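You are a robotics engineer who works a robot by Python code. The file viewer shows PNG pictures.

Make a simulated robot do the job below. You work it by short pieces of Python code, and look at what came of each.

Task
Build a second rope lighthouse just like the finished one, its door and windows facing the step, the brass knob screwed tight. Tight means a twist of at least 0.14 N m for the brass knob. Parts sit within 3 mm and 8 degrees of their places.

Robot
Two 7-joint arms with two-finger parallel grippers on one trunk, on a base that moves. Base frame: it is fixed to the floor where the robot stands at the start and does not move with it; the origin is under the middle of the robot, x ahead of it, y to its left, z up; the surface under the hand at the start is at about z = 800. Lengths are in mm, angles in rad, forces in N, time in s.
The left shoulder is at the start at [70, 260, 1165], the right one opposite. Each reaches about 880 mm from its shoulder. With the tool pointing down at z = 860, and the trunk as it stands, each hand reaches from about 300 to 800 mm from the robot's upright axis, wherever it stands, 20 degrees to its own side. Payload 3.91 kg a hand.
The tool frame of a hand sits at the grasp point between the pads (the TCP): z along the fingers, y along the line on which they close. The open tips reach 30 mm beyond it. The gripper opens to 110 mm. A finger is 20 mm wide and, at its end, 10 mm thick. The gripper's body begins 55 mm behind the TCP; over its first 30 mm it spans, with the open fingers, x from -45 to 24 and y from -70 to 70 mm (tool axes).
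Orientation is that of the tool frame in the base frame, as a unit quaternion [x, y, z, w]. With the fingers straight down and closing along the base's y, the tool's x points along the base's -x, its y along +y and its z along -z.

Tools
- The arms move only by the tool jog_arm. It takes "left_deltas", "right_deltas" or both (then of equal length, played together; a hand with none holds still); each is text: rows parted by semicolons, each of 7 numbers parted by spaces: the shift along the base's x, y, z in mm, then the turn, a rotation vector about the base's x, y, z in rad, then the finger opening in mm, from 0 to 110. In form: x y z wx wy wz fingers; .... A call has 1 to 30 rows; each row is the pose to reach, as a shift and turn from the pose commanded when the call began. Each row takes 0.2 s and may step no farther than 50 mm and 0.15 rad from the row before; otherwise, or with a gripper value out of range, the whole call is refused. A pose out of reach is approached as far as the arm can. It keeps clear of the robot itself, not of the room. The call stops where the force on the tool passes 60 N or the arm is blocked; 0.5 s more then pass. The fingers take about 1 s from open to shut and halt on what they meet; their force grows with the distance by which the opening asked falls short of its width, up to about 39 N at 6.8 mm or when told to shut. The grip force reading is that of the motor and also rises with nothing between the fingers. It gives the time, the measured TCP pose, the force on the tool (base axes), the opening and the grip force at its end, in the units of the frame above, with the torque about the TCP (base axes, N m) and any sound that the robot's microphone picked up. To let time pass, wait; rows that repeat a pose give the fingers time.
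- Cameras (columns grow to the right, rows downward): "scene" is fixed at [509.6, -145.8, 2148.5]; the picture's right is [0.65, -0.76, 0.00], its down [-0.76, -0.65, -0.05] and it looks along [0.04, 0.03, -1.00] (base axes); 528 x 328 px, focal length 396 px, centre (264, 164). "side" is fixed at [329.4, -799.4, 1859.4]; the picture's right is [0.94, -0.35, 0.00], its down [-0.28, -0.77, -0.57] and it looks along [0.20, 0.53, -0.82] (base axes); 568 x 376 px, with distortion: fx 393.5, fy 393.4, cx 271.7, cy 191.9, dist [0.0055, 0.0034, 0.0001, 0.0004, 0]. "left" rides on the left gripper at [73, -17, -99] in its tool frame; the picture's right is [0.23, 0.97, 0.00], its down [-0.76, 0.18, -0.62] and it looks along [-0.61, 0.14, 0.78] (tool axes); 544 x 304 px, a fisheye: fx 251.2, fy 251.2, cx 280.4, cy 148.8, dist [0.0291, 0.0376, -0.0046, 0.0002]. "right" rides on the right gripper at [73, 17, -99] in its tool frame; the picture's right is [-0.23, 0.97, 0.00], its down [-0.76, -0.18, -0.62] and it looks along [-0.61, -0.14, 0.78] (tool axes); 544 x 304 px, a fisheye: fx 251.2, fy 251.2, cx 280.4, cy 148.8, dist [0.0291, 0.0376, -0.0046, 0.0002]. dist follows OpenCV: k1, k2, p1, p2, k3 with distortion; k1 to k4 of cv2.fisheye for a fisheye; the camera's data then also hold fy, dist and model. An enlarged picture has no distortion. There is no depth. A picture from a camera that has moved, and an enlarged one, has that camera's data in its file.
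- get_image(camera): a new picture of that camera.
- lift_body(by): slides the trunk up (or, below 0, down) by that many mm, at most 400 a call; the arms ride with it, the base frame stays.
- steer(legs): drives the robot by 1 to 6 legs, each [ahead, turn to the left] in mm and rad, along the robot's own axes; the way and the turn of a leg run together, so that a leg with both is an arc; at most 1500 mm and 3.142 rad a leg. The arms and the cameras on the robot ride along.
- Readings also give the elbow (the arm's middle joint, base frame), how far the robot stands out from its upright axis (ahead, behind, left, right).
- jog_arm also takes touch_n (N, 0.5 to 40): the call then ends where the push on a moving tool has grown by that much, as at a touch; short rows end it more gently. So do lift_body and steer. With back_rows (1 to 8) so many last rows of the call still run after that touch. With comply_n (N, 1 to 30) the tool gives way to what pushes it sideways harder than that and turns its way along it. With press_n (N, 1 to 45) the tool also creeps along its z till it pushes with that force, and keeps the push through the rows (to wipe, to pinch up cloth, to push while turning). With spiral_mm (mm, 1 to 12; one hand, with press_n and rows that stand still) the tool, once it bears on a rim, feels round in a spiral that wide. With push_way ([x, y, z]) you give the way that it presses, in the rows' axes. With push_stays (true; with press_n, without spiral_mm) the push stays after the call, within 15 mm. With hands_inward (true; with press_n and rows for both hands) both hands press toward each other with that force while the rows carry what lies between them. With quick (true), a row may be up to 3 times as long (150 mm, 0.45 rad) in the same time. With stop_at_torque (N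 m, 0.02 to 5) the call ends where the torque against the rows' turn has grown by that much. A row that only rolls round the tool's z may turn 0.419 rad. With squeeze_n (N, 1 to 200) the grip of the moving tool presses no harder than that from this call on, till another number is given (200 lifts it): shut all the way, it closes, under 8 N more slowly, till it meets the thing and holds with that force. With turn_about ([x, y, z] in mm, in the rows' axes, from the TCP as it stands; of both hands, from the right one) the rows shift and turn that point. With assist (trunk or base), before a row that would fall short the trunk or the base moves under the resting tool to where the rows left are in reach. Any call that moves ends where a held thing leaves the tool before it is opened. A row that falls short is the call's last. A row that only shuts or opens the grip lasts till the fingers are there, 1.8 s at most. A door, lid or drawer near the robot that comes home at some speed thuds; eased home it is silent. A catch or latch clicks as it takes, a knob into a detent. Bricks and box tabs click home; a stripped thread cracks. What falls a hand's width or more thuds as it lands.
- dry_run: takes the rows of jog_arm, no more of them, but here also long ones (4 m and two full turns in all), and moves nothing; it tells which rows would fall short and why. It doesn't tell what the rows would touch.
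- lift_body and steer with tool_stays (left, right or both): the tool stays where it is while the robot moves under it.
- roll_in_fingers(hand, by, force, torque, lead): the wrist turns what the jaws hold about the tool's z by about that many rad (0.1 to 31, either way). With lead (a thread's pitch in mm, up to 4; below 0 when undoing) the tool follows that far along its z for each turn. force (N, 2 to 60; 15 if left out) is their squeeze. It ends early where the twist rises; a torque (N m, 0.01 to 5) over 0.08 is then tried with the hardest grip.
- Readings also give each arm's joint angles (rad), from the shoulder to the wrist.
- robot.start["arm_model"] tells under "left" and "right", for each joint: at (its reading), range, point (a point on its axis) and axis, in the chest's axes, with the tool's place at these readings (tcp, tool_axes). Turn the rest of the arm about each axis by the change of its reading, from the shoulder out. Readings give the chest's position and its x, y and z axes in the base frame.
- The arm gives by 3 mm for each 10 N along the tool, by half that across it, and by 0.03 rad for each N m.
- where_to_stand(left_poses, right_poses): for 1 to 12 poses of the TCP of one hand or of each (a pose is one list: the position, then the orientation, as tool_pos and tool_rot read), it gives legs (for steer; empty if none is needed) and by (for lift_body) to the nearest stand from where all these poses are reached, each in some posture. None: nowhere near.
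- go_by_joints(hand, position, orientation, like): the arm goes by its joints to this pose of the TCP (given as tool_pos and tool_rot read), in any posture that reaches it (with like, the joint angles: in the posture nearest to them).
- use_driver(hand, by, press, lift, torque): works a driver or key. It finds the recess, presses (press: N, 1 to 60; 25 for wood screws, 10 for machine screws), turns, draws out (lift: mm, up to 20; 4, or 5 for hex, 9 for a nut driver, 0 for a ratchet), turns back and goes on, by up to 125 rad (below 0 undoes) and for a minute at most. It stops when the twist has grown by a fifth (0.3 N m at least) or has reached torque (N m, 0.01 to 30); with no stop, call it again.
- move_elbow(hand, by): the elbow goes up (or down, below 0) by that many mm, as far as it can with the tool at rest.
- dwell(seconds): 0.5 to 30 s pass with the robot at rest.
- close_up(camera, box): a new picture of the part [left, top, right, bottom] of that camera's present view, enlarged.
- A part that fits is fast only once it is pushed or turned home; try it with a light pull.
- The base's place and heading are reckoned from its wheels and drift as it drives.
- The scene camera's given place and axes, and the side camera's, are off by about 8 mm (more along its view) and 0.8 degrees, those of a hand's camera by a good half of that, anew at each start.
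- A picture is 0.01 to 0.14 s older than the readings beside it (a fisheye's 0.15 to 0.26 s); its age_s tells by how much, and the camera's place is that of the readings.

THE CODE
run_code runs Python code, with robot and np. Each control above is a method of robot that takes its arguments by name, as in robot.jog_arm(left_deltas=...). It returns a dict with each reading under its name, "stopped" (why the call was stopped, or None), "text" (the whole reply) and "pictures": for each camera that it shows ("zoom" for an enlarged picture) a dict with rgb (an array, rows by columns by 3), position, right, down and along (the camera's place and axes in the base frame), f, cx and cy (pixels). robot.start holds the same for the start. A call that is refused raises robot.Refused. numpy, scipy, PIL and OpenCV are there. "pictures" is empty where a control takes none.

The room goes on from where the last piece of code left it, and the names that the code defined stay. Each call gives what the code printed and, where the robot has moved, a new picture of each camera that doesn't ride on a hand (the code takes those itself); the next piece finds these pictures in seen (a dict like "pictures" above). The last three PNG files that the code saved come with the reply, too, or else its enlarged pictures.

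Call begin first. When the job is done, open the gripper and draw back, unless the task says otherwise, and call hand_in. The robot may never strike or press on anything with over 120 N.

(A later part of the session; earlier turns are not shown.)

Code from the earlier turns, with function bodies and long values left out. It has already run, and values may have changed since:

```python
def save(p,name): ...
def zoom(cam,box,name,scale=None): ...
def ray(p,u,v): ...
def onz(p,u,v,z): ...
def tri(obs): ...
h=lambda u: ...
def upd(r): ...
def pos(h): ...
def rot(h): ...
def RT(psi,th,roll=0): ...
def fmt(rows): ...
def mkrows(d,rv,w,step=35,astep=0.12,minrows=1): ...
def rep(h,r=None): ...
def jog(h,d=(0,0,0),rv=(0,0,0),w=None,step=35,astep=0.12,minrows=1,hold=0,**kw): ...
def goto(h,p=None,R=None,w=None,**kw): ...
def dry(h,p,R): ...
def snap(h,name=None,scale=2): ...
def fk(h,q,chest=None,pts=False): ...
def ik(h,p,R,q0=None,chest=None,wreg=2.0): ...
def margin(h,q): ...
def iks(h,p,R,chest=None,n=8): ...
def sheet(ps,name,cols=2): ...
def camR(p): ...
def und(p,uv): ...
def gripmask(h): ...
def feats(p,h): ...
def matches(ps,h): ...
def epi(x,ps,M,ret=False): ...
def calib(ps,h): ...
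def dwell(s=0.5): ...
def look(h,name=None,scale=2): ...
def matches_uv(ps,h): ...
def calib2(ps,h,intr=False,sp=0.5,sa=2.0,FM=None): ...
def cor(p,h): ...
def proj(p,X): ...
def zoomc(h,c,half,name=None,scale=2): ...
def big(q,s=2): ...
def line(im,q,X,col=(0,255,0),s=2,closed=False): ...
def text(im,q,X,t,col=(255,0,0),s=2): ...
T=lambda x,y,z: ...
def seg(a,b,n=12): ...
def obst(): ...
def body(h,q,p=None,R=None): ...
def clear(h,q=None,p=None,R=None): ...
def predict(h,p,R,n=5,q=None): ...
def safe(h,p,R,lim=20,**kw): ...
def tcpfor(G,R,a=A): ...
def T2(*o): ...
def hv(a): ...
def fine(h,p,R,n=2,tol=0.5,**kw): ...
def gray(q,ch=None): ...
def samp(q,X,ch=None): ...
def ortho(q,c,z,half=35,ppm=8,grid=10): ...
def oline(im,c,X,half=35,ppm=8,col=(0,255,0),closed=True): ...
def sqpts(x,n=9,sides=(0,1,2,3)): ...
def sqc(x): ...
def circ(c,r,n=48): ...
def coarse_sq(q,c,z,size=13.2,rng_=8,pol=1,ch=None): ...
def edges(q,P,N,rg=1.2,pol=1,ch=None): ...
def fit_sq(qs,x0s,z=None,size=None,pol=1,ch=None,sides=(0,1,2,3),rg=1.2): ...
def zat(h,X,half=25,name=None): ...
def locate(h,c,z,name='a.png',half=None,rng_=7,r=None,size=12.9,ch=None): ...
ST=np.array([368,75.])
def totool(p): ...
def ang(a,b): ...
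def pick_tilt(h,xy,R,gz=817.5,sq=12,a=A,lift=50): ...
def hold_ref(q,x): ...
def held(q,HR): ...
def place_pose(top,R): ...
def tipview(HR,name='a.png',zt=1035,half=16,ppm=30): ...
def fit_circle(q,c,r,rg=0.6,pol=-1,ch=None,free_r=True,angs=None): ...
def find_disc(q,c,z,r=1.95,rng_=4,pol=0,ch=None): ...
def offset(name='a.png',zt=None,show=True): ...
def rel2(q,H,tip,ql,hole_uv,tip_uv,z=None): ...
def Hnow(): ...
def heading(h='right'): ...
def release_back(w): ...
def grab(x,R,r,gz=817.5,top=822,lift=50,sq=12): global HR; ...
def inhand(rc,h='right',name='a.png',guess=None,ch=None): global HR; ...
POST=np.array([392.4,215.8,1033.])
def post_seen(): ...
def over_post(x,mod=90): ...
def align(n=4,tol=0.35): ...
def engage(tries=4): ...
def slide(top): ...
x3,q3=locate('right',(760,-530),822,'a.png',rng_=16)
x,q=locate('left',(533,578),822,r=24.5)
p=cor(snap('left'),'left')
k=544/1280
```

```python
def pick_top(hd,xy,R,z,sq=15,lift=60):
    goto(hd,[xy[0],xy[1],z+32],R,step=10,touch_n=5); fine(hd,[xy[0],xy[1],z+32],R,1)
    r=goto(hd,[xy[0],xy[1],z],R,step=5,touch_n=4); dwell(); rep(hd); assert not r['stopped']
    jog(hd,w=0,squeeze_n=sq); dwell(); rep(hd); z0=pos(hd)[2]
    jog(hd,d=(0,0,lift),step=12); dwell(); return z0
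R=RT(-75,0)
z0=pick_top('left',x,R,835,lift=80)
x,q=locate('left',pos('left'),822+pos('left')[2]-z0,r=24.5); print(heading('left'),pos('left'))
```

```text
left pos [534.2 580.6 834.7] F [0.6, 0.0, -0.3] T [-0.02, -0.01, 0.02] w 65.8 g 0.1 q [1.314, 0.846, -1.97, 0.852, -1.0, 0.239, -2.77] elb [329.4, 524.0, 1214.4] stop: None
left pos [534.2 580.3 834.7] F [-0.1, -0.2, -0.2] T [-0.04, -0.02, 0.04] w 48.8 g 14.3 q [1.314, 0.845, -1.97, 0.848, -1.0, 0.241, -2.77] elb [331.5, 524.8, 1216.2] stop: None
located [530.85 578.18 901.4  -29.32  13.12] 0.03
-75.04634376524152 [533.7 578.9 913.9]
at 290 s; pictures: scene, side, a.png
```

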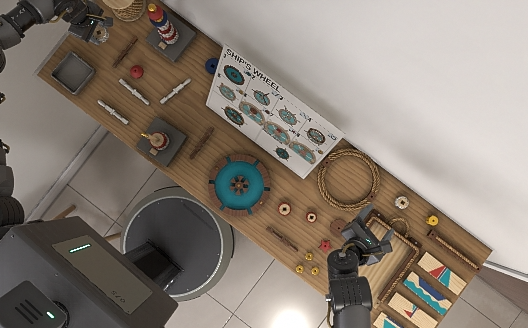

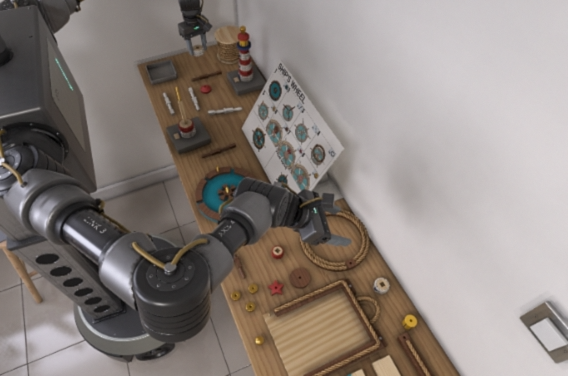

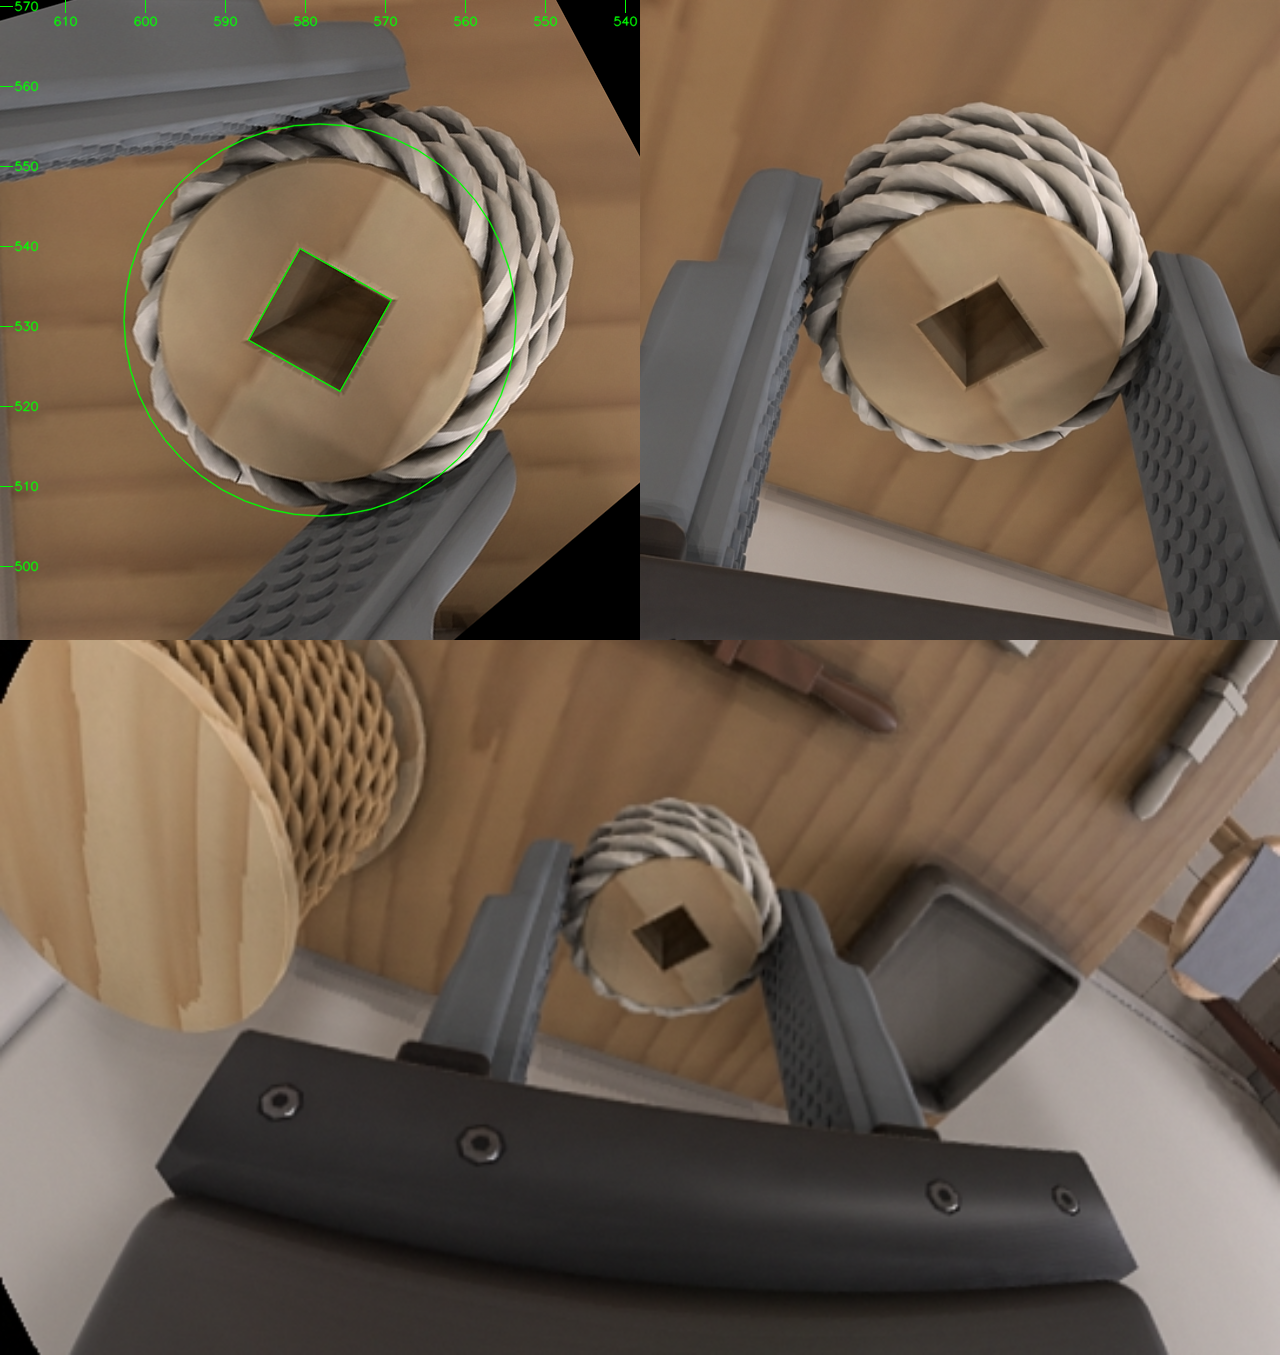

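```python
safe('left',[515,520,1060],RT(-50,0),lim=15)
safe('left',[510,370,1115],RT(0,0))
safe('left',[440,90,1115],RT(45,0))
R=RT(51.4,0)
safe('left',[ST[0],ST[1],1000],R)
safe('left',[ST[0],ST[1],865],R,lim=15)
def set_down(hd,xy,R,z,w):
    goto(hd,[xy[0],xy[1],z+8],R,step=8,touch_n=4)
    r=jog(hd,d=(0,0,-14),step=1.2,touch_n=2.5); dwell(); rep(hd); assert r['stopped']
    jog(hd,w=w); dwell()
    jog(hd,d=(0,0,70),step=15)
set_down('left',ST,R,835,66)
x,q=locate('left',ST,822,r=24.5)
```

```text
left [ 514.3  520.3 1061.9] q [1.974, 1.009, -2.142, 1.489, -1.358, 0.227, -1.998] clear [(84, 'upper', 'lwall'), (94, 'fore', 'lwall')]
   left [ 510.8  371.5 1114.8] q [2.119, 0.785, -2.18, 1.808, -1.286, 0.328, -0.618] clear [(140, 'upper', 'lwall'), (150, 'fore', 'lwall')]
   left [ 440.2   87.9 1116. ] q [2.002, 0.23, -1.848, 2.03, -1.229, 0.302, 1.002] clear [(143, 'grip', 'post'), (179, 'neck', 'post')]
   left [368.7  76.2 999.3] q [1.766, 0.122, -1.941, 2.211, -1.183, -0.049, 1.374] clear [(73, 'cam', 'post'), (94, 'grip', 'post')]
   left [369.   75.4 864.7] q [1.478, 0.089, -2.122, 1.972, -1.077, -0.291, 1.164] clear [(40, 'cam', 'post'), (83, 'wrist', 'post')]
STOPPED: stopped in row 8 (left hand): the force on the tool changed by as much as was asked; the commanded pose now lies on the row's line, as far along as the tool got
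left pos [365.9  75.3 833.8] F [0.0, 0.8, 0.3] T [-0.03, 0.0, -0.02] w 48.8 g 14.5 q [1.41, 0.08, -2.152, 1.906, -1.051, -0.34, 1.108] elb [442.1, 265.3, 1216.1] stop: None
located [366.71  75.08 822.     7.16  13.02] 0.01
at 305 s; pictures: scene, side, a.png
```

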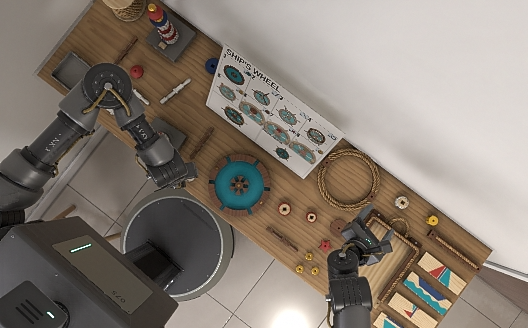

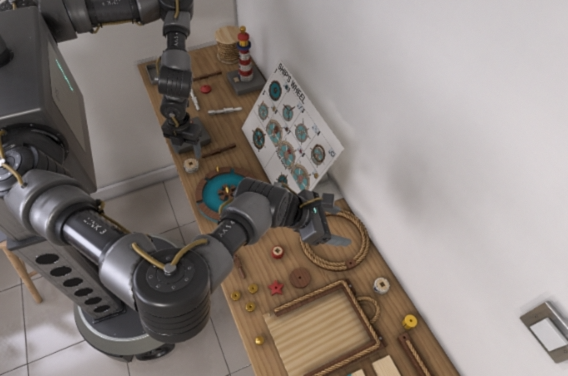

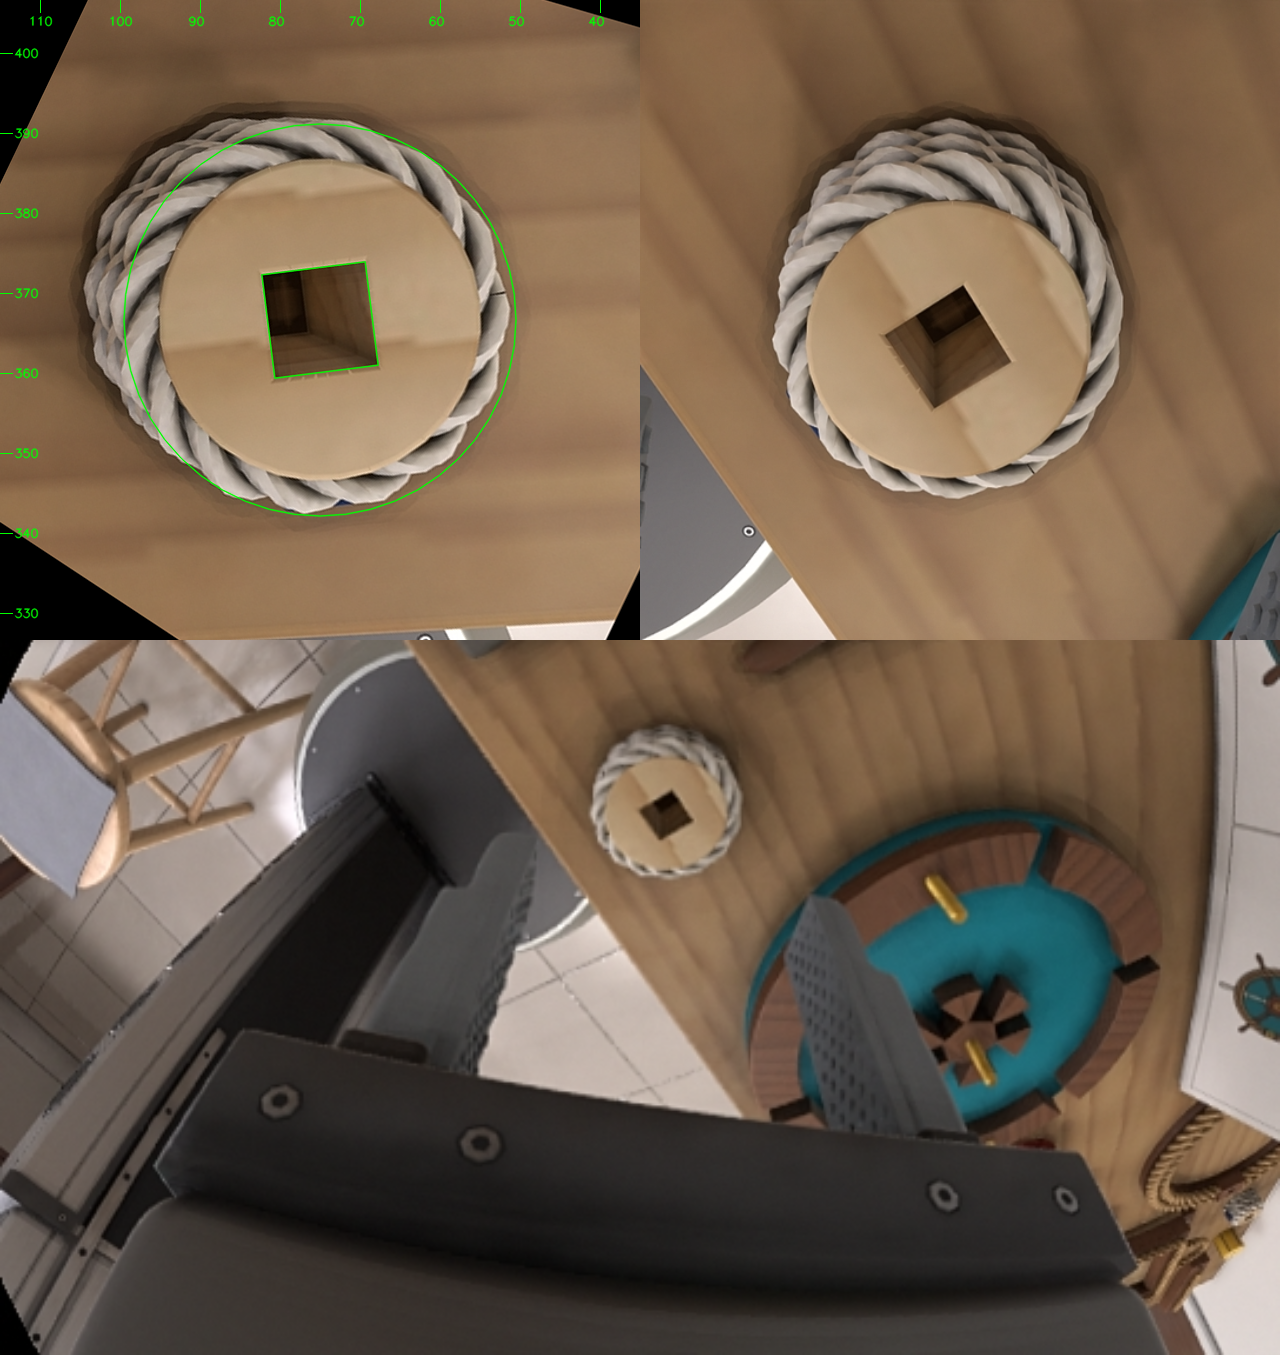

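```python
W2=x.copy()
def left_watch():
    safe('left',[450,220,1140],RT(-60,25))
    safe('left',[460,370,1080],RT(-95,55),w=110)
    safe('left',[440,385,1030],RT(-100,80))
safe('left',[400,60,1120],RT(10,0))
left_watch()
R=RT(52.1,50)
safe('right',[500,-200,1040],RT(35,45),w=68)
safe('right',tcpfor([W2[0],W2[1],960],R),R)
safe('right',tcpfor([W2[0],W2[1],875],R),R)
x,q=locate('right',W2,822,r=24.5)
```

```text
left [ 399.4   59.  1119. ] q [2.025, 0.155, -1.794, 2.129, -1.206, 0.298, 0.578] clear [(156, 'grip', 'post'), (195, 'neck', 'post')]
   left [ 450.1  218.4 1139.7] q [2.007, 0.888, -1.808, 2.306, -1.061, 0.101, -1.14] clear [(115, 'upper', 'lwall'), (125, 'fore', 'lwall')]
   left [ 461.   370.2 1082.7] q [1.74, 1.232, -1.95, 1.688, -0.862, 0.901, -2.534] clear [(42, 'upper', 'lwall'), (52, 'fore', 'lwall')]
SHORT 5.0 0.005 time: 313.3
left_tool_pos: [438.0, 387.3, 1026.0]
left_tool_rot: [-0.492, 0.588, -0.411, -0.493]
left_force: [-0.3, 0.7, 1.0]
left_wrist_torque: [0.01, -0.01, 0.02]
left_width: 109.9
left_grasp_force: 0.0
left_joint angles: [1.388, 1.168, -1.953, 1.41, -0.571, 1.389, -2.688]
left_elbow: [238.3, 595.
   left [ 438.   387.3 1026. ] q [1.388, 1.168, -1.953, 1.41, -0.571, 1.389, -2.688] clear [(53, 'upper', 'lwall'), (63, 'fore', 'lwall')]
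   right [ 501.  -199.5 1041.5] q [1.691, 0.897, -2.051, 2.299, -0.515, -0.649, -1.143] clear [(218, 'grip', 'board'), (251, 'neck', 'board')]
   right [358.6  65.6 972. ] q [1.379, 0.101, -2.042, 2.258, -0.524, -1.197, -0.967] clear [(157, 'grip', 'post'), (175, 'cam', 'post')]
   right [358.5  64.  884.6] q [1.066, 0.216, -2.187, 2.056, 0.346, -1.084, -1.934] clear [(91, 'grip', 'table'), (110, 'neck', 'table')]
located [366.7   74.99 822.     7.07  12.91] 0.01
at 320 s; pictures: scene, side, a.png
```

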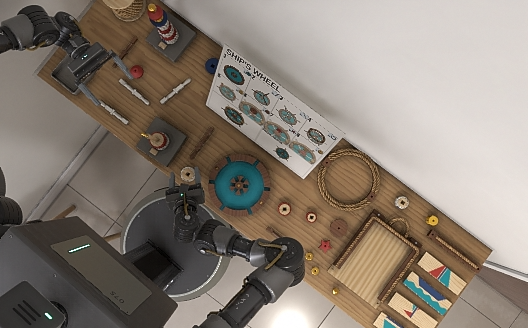

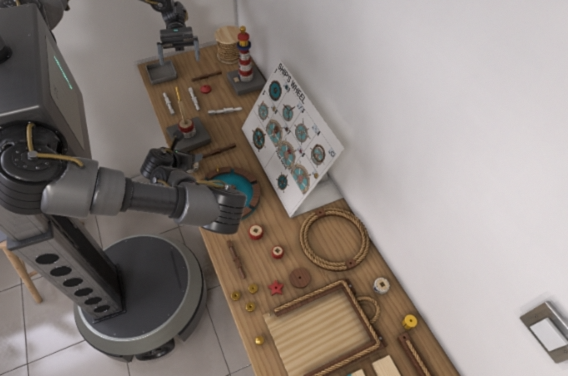

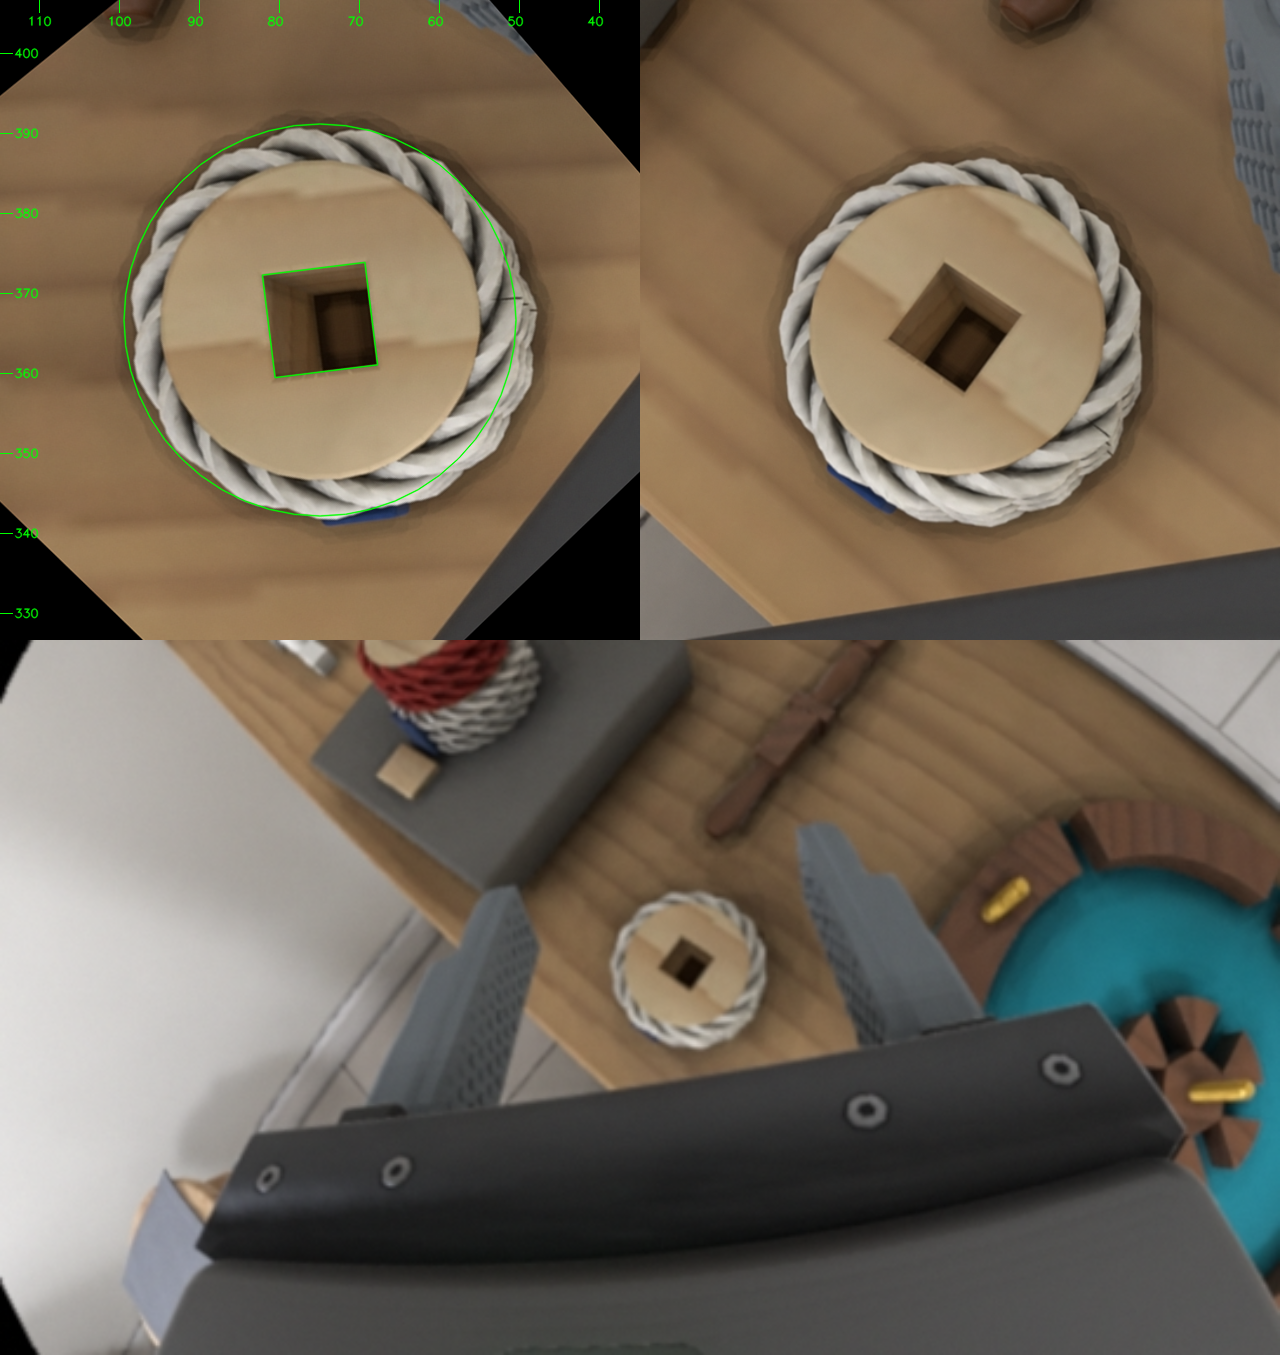

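```python
R=RT(54,50)
x=grab(x,R,24.5)
x=inhand(19.8)
H,H2=over_post(x)
ql=post_seen()
```

```text
right pos [358.1  64.6 828.2] F [0.0, 0.9, 0.3] T [0.03, -0.01, 0.0] w 68.0 g 0.0 q [0.953, 0.23, -2.192, 1.899, 0.4, -0.922, -2.04] elb [362.6, -321.3, 1069.4] stop: None
right pos [358.7  64.  827.8] F [0.2, 0.0, 0.0] T [0.01, -0.02, 0.01] w 48.6 g 10.4 q [0.949, 0.232, -2.196, 1.894, 0.417, -0.916, -2.056] elb [362.3, -322.7, 1066.4] stop: None
located [368.33  76.15 872.7    6.82  12.95] 0.0
right pos [356.7  65.  878.4] F [-0.2, -0.5, 0.2] T [-0.03, -0.01, 0.02] w 48.6 g 10.0 q [1.019, 0.253, -2.133, 2.042, 0.307, -1.028, -1.991] elb [377.6, -326.7, 1089.8] stop: None
size-based dz [-0.16 -0.51  1.32]
[ 6.11  3.   15.21]
sq [368.26  75.88 873.36   6.91  12.88] 0.0 core [368.28  75.9  873.36] 19.86 0.052
x [368.22  75.74 873.74   6.91  12.84] t [ 4.4   1.   14.54]
turn 0.18999999999999773 heading 54.471163328858864
   right [ 357.1   65.6 1089.3] q [1.925, -0.131, -1.99, 2.456, -0.951, -0.986, -0.072] clear [(194, 'grip', 'post'), (210, 'neck', 'post')]
   right [ 383.2  202.9 1093. ] q [1.854, -0.307, -1.871, 1.993, -0.864, -0.752, -0.326] clear [(95, 'grip', 'post'), (106, 'neck', 'post')]
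H [ 392.48  216.34 1068.7     6.85   12.84] [ 392.98  216.97 1068.07]
at 337 s; pictures: scene, side, a.png, b.png
```

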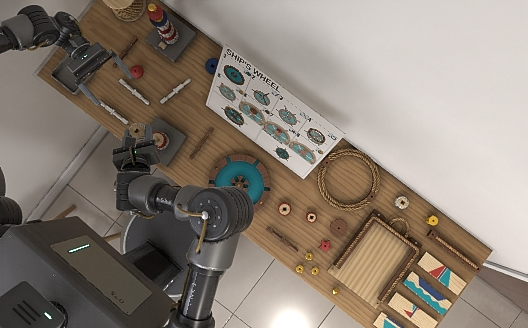

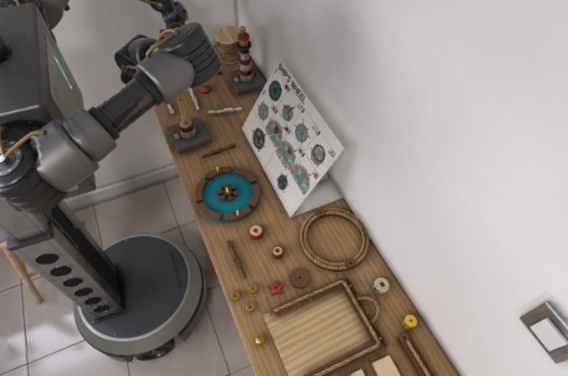

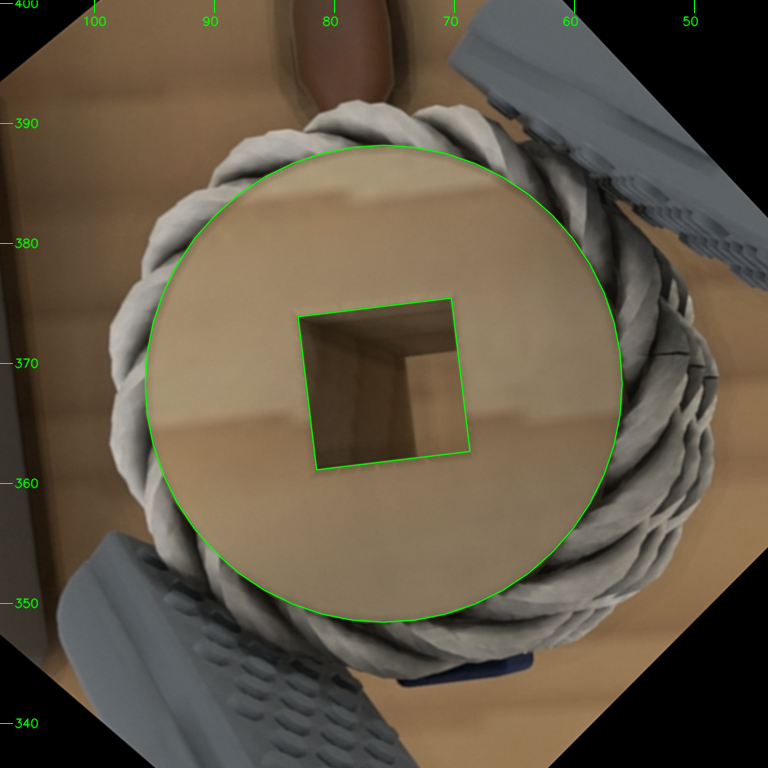

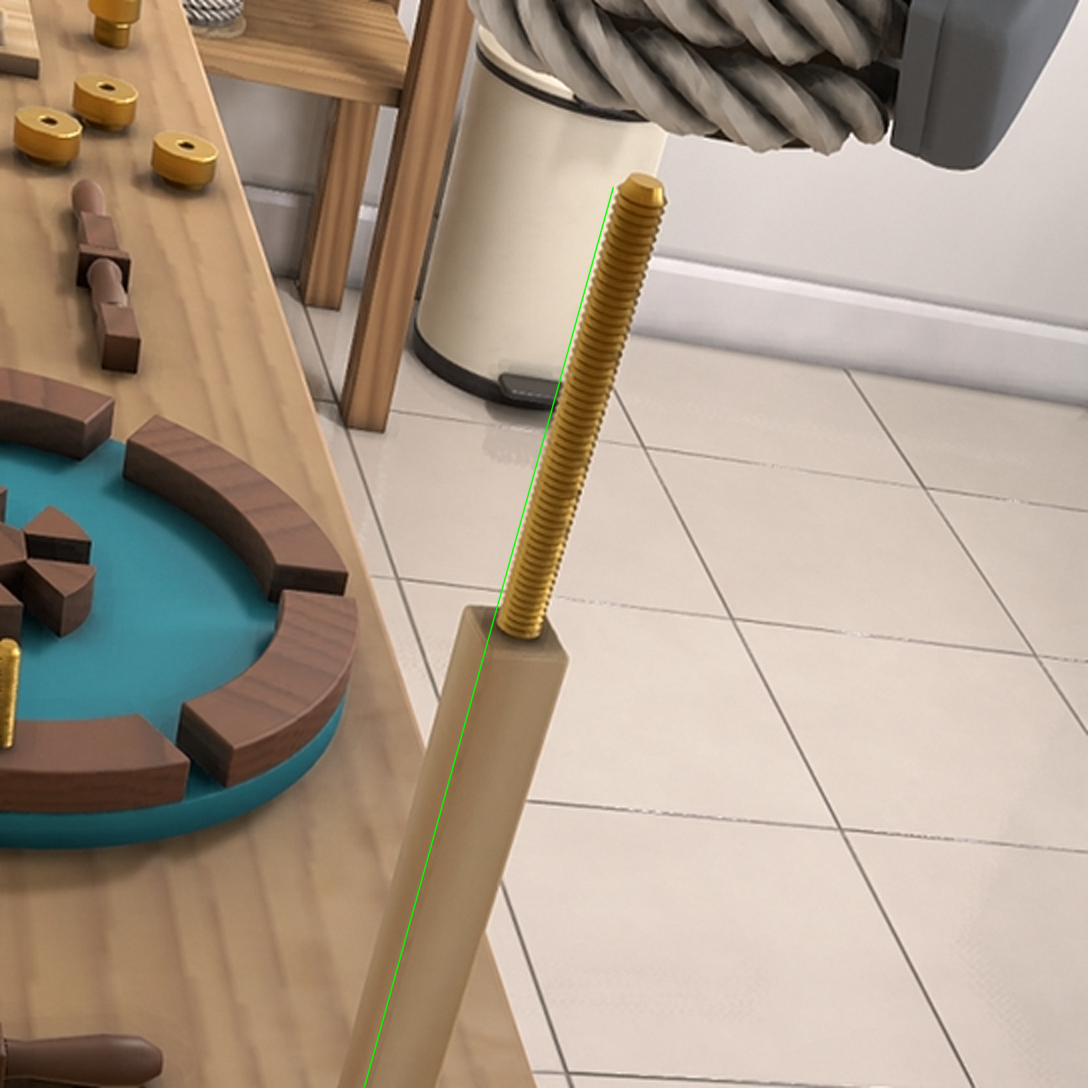

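```python
def thread(H,H2,top):
    Hm=(H[:3]+H2)/2
    jog('right',d=(POST[0]-Hm[0],POST[1]-Hm[1],0),hold=1)
    r=jog('right',d=(0,0,1003.5-Hm[2]),step=3,touch_n=2.5)
    assert not r['stopped']
    d,H,q,tip=align()
    assert np.linalg.norm(d)<1.2
    assert engage()
    ok=slide(top); print('seated',ok)
    pl=cor(snap('left'),'left'); ql=zoomc('left',proj(pl,[POST[0],POST[1],top-15])[0],50,'b.png')
thread(H,H2,873.5+24)
```

```text
H [ 392.35  215.47 1002.14    6.84   12.84] tip [392.62 215.22] r 1.98 e 0.050 off [ 0.27 -0.25] F [-0.1, -0.4, 0.0]
H [ 392.46  215.49 1002.25    6.83   12.84] tip [392.67 215.21] r 2.01 e 0.074 off [ 0.21 -0.28] F [-0.2, 0.6, -0.5]
engage [392.1 216.6 986.1   6.9  12.8] [0.1, -1.4, -0.2]
slide [393.1 216.2 938.5   6.9  12.8] [0.6, -2.3, -0.2] [(34, 'grip', 'post')]
slide [392.5 215.5 903.4   6.9  12.8] [-0.6, -1.1, -0.8] [(22, 'cam', 'post')]
STOPPED: stopped in row 9 (right hand): the force on the tool changed by as much as was asked; the commanded pose now lies on the row's line, as far along as the tool got
seat [392.5 216.6 899.5   6.8  12.8] [-0.2, 0.1, 0.3]
seated True
at 358 s; pictures: scene, side, a.png, b.png
```

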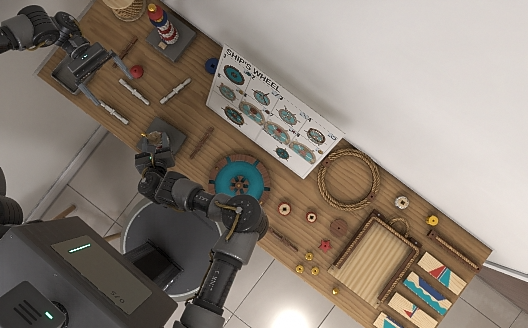

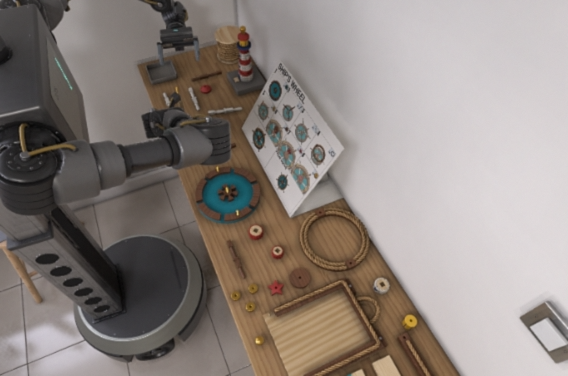

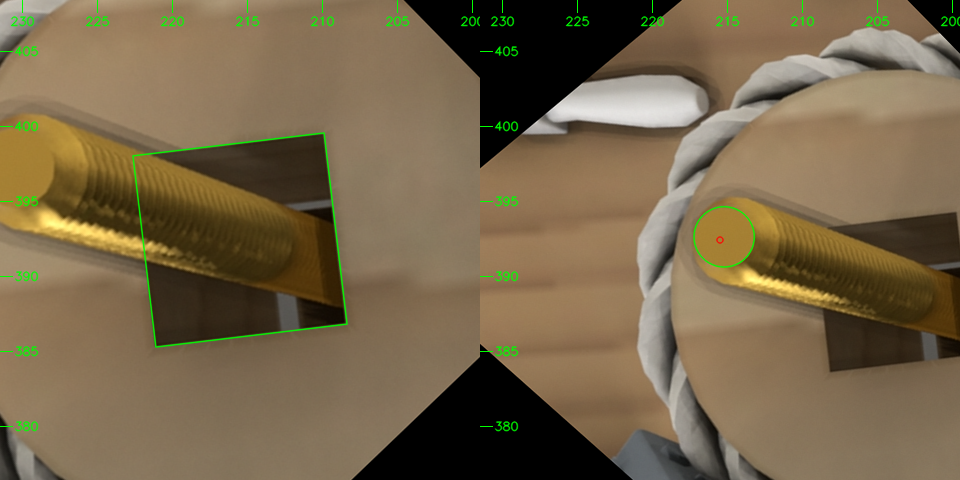

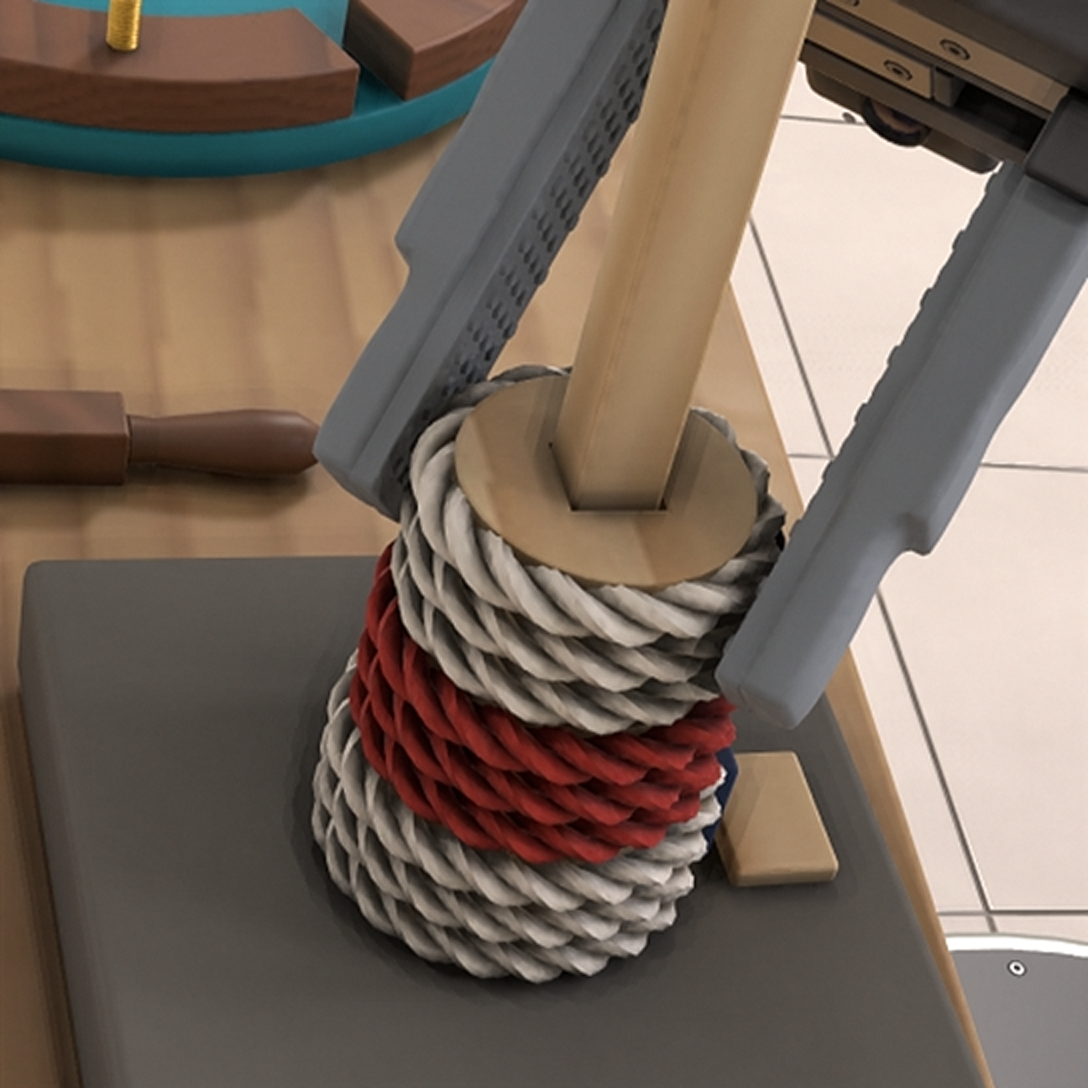

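```python
release_back(68)
safe('right',[420,0,1010],RT(50,48))
R=RT(20,50)
safe('right',tcpfor([490,-250,960],R),R,w=64)
safe('right',tcpfor([490,-250,880],R),R)
x,q=locate('right',(490,-250),822,r=22.3,rng_=10)
```

```text
right pos [383.2 205.4 902.8] F [0.6, 0.4, -0.5] T [-0.04, 0.02, 0.01] w 67.9 g 0.0 q [1.243, -0.185, -2.073, 1.721, -0.309, -0.963, -1.192] elb [412.7, -164.2, 1166.0] stop: None
   right [ 421.1    1.1 1008.7] q [1.494, 0.358, -1.96, 2.306, -0.567, -0.963, -1.014] clear [(191, 'grip', 'post'), (219, 'grip', 'table')]
SHORT 4.5 0.007 time: 365.1
left_tool_pos: [437.7, 386.9, 1026.2]
left_tool_rot: [-0.493, 0.589, -0.41, -0.491]
left_force: [-0.5, -0.5, 0.3]
left_wrist_torque: [0.02, 0.02, 0.01]
left_width: 109.9
left_grasp_force: 0.1
left_joint angles: [1.384, 1.168, -1.955, 1.408, -0.564, 1.386, -2.686]
left_elbow: [240.7, 598.
   right [ 477.3 -259.2  972.2] q [1.175, 1.093, -1.855, 2.309, -0.065, -0.93, -1.602] clear [(178, 'grip', 'table'), (197, 'neck', 'table')]
   right [ 476.3 -254.1  891.8] q [0.922, 1.005, -1.84, 2.124, 0.271, -0.836, -1.908] clear [(99, 'grip', 'table'), (117, 'neck', 'table')]
located [ 486.76 -248.41  822.     39.79   12.77] 0.01
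at 367 s; pictures: scene, side, a.png
```

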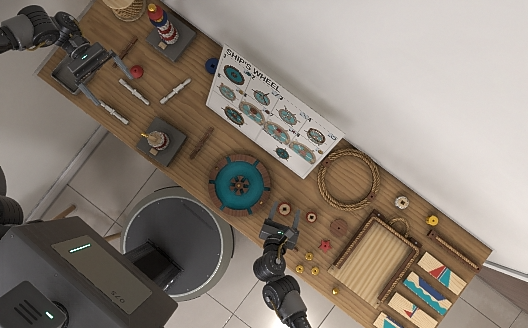

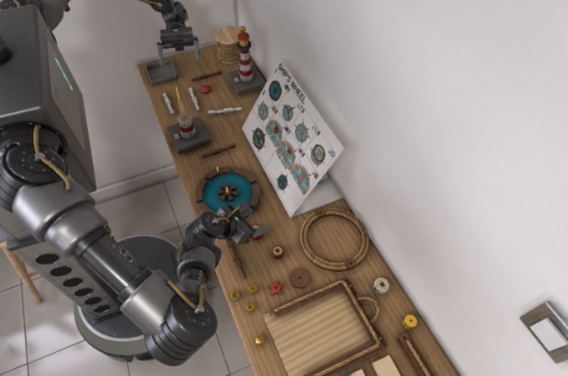

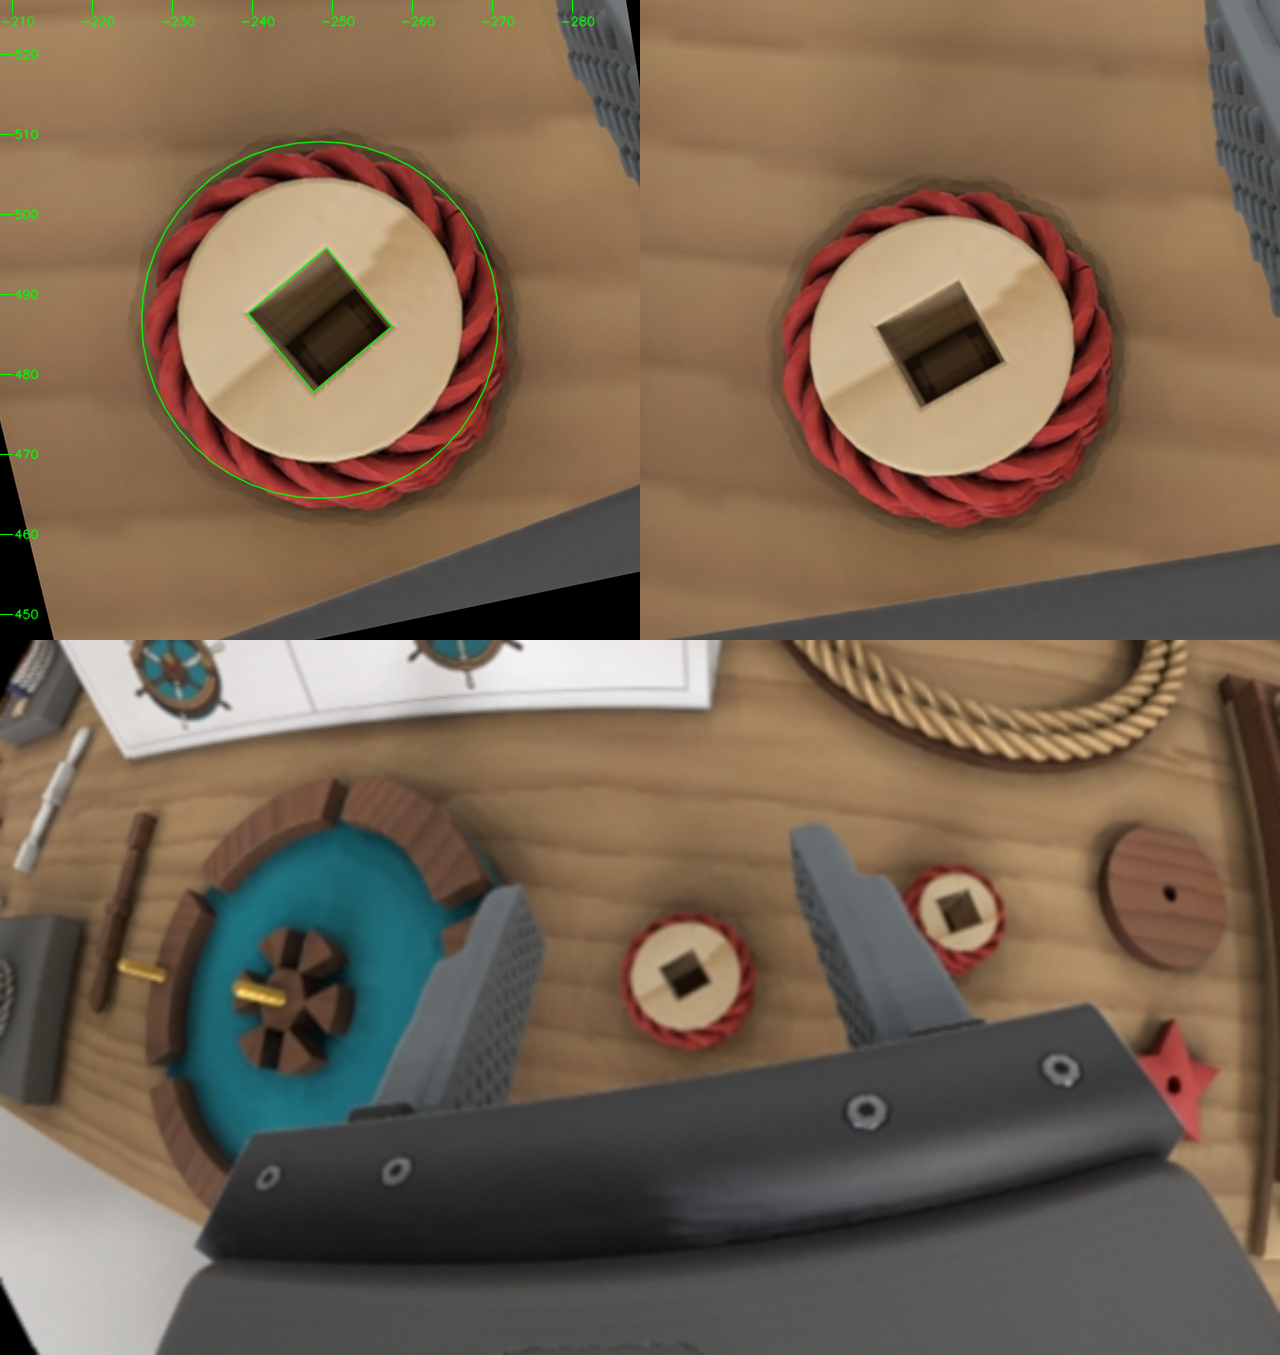

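```python
x3r,_=locate('right',(525,-335),820,'b.png',r=18,rng_=12)
R=RT(90,50)
safe('right',tcpfor([487,-248,930],RT(55,50)),RT(55,50))
safe('right',tcpfor([487,-248,900],R),R)
safe('right',tcpfor([487,-248,875],R),R)
x,q=locate('right',(487,-248),822,r=22.3,rng_=6)
print(predict('right',tcpfor([487,-248,817.5],R),R),dry('right',tcpfor([487,-248,817.5],R),R))
```

```text
located [ 525.07 -335.29  820.     29.28   12.89] 0.0
   right [ 478.1 -258.7  941.1] q [1.21, 1.141, -1.861, 2.039, -0.19, -0.157, -1.967] clear [(149, 'grip', 'table'), (168, 'neck', 'table')]
   right [ 487.9 -259.3  912.7] q [1.326, 0.955, -1.962, 1.632, -0.421, 0.511, -2.389] clear [(118, 'grip', 'table'), (135, 'grip', 'board')]
   right [ 485.8 -262.7  884.5] q [1.269, 0.923, -1.969, 1.566, -0.386, 0.525, -2.421] clear [(92, 'grip', 'table'), (111, 'neck', 'table')]
located [ 489.05 -246.47  822.     40.11   12.74] 0.01
([(35, 'grip', 'table'), (47, 'grip', 'table'), (54, 'neck', 'table')], array([ 1.16,  0.84, -1.98,  1.41, -0.31,  0.57, -2.47])) every row is in reach
at 372 s; pictures: scene, side, b.png, a.png
```

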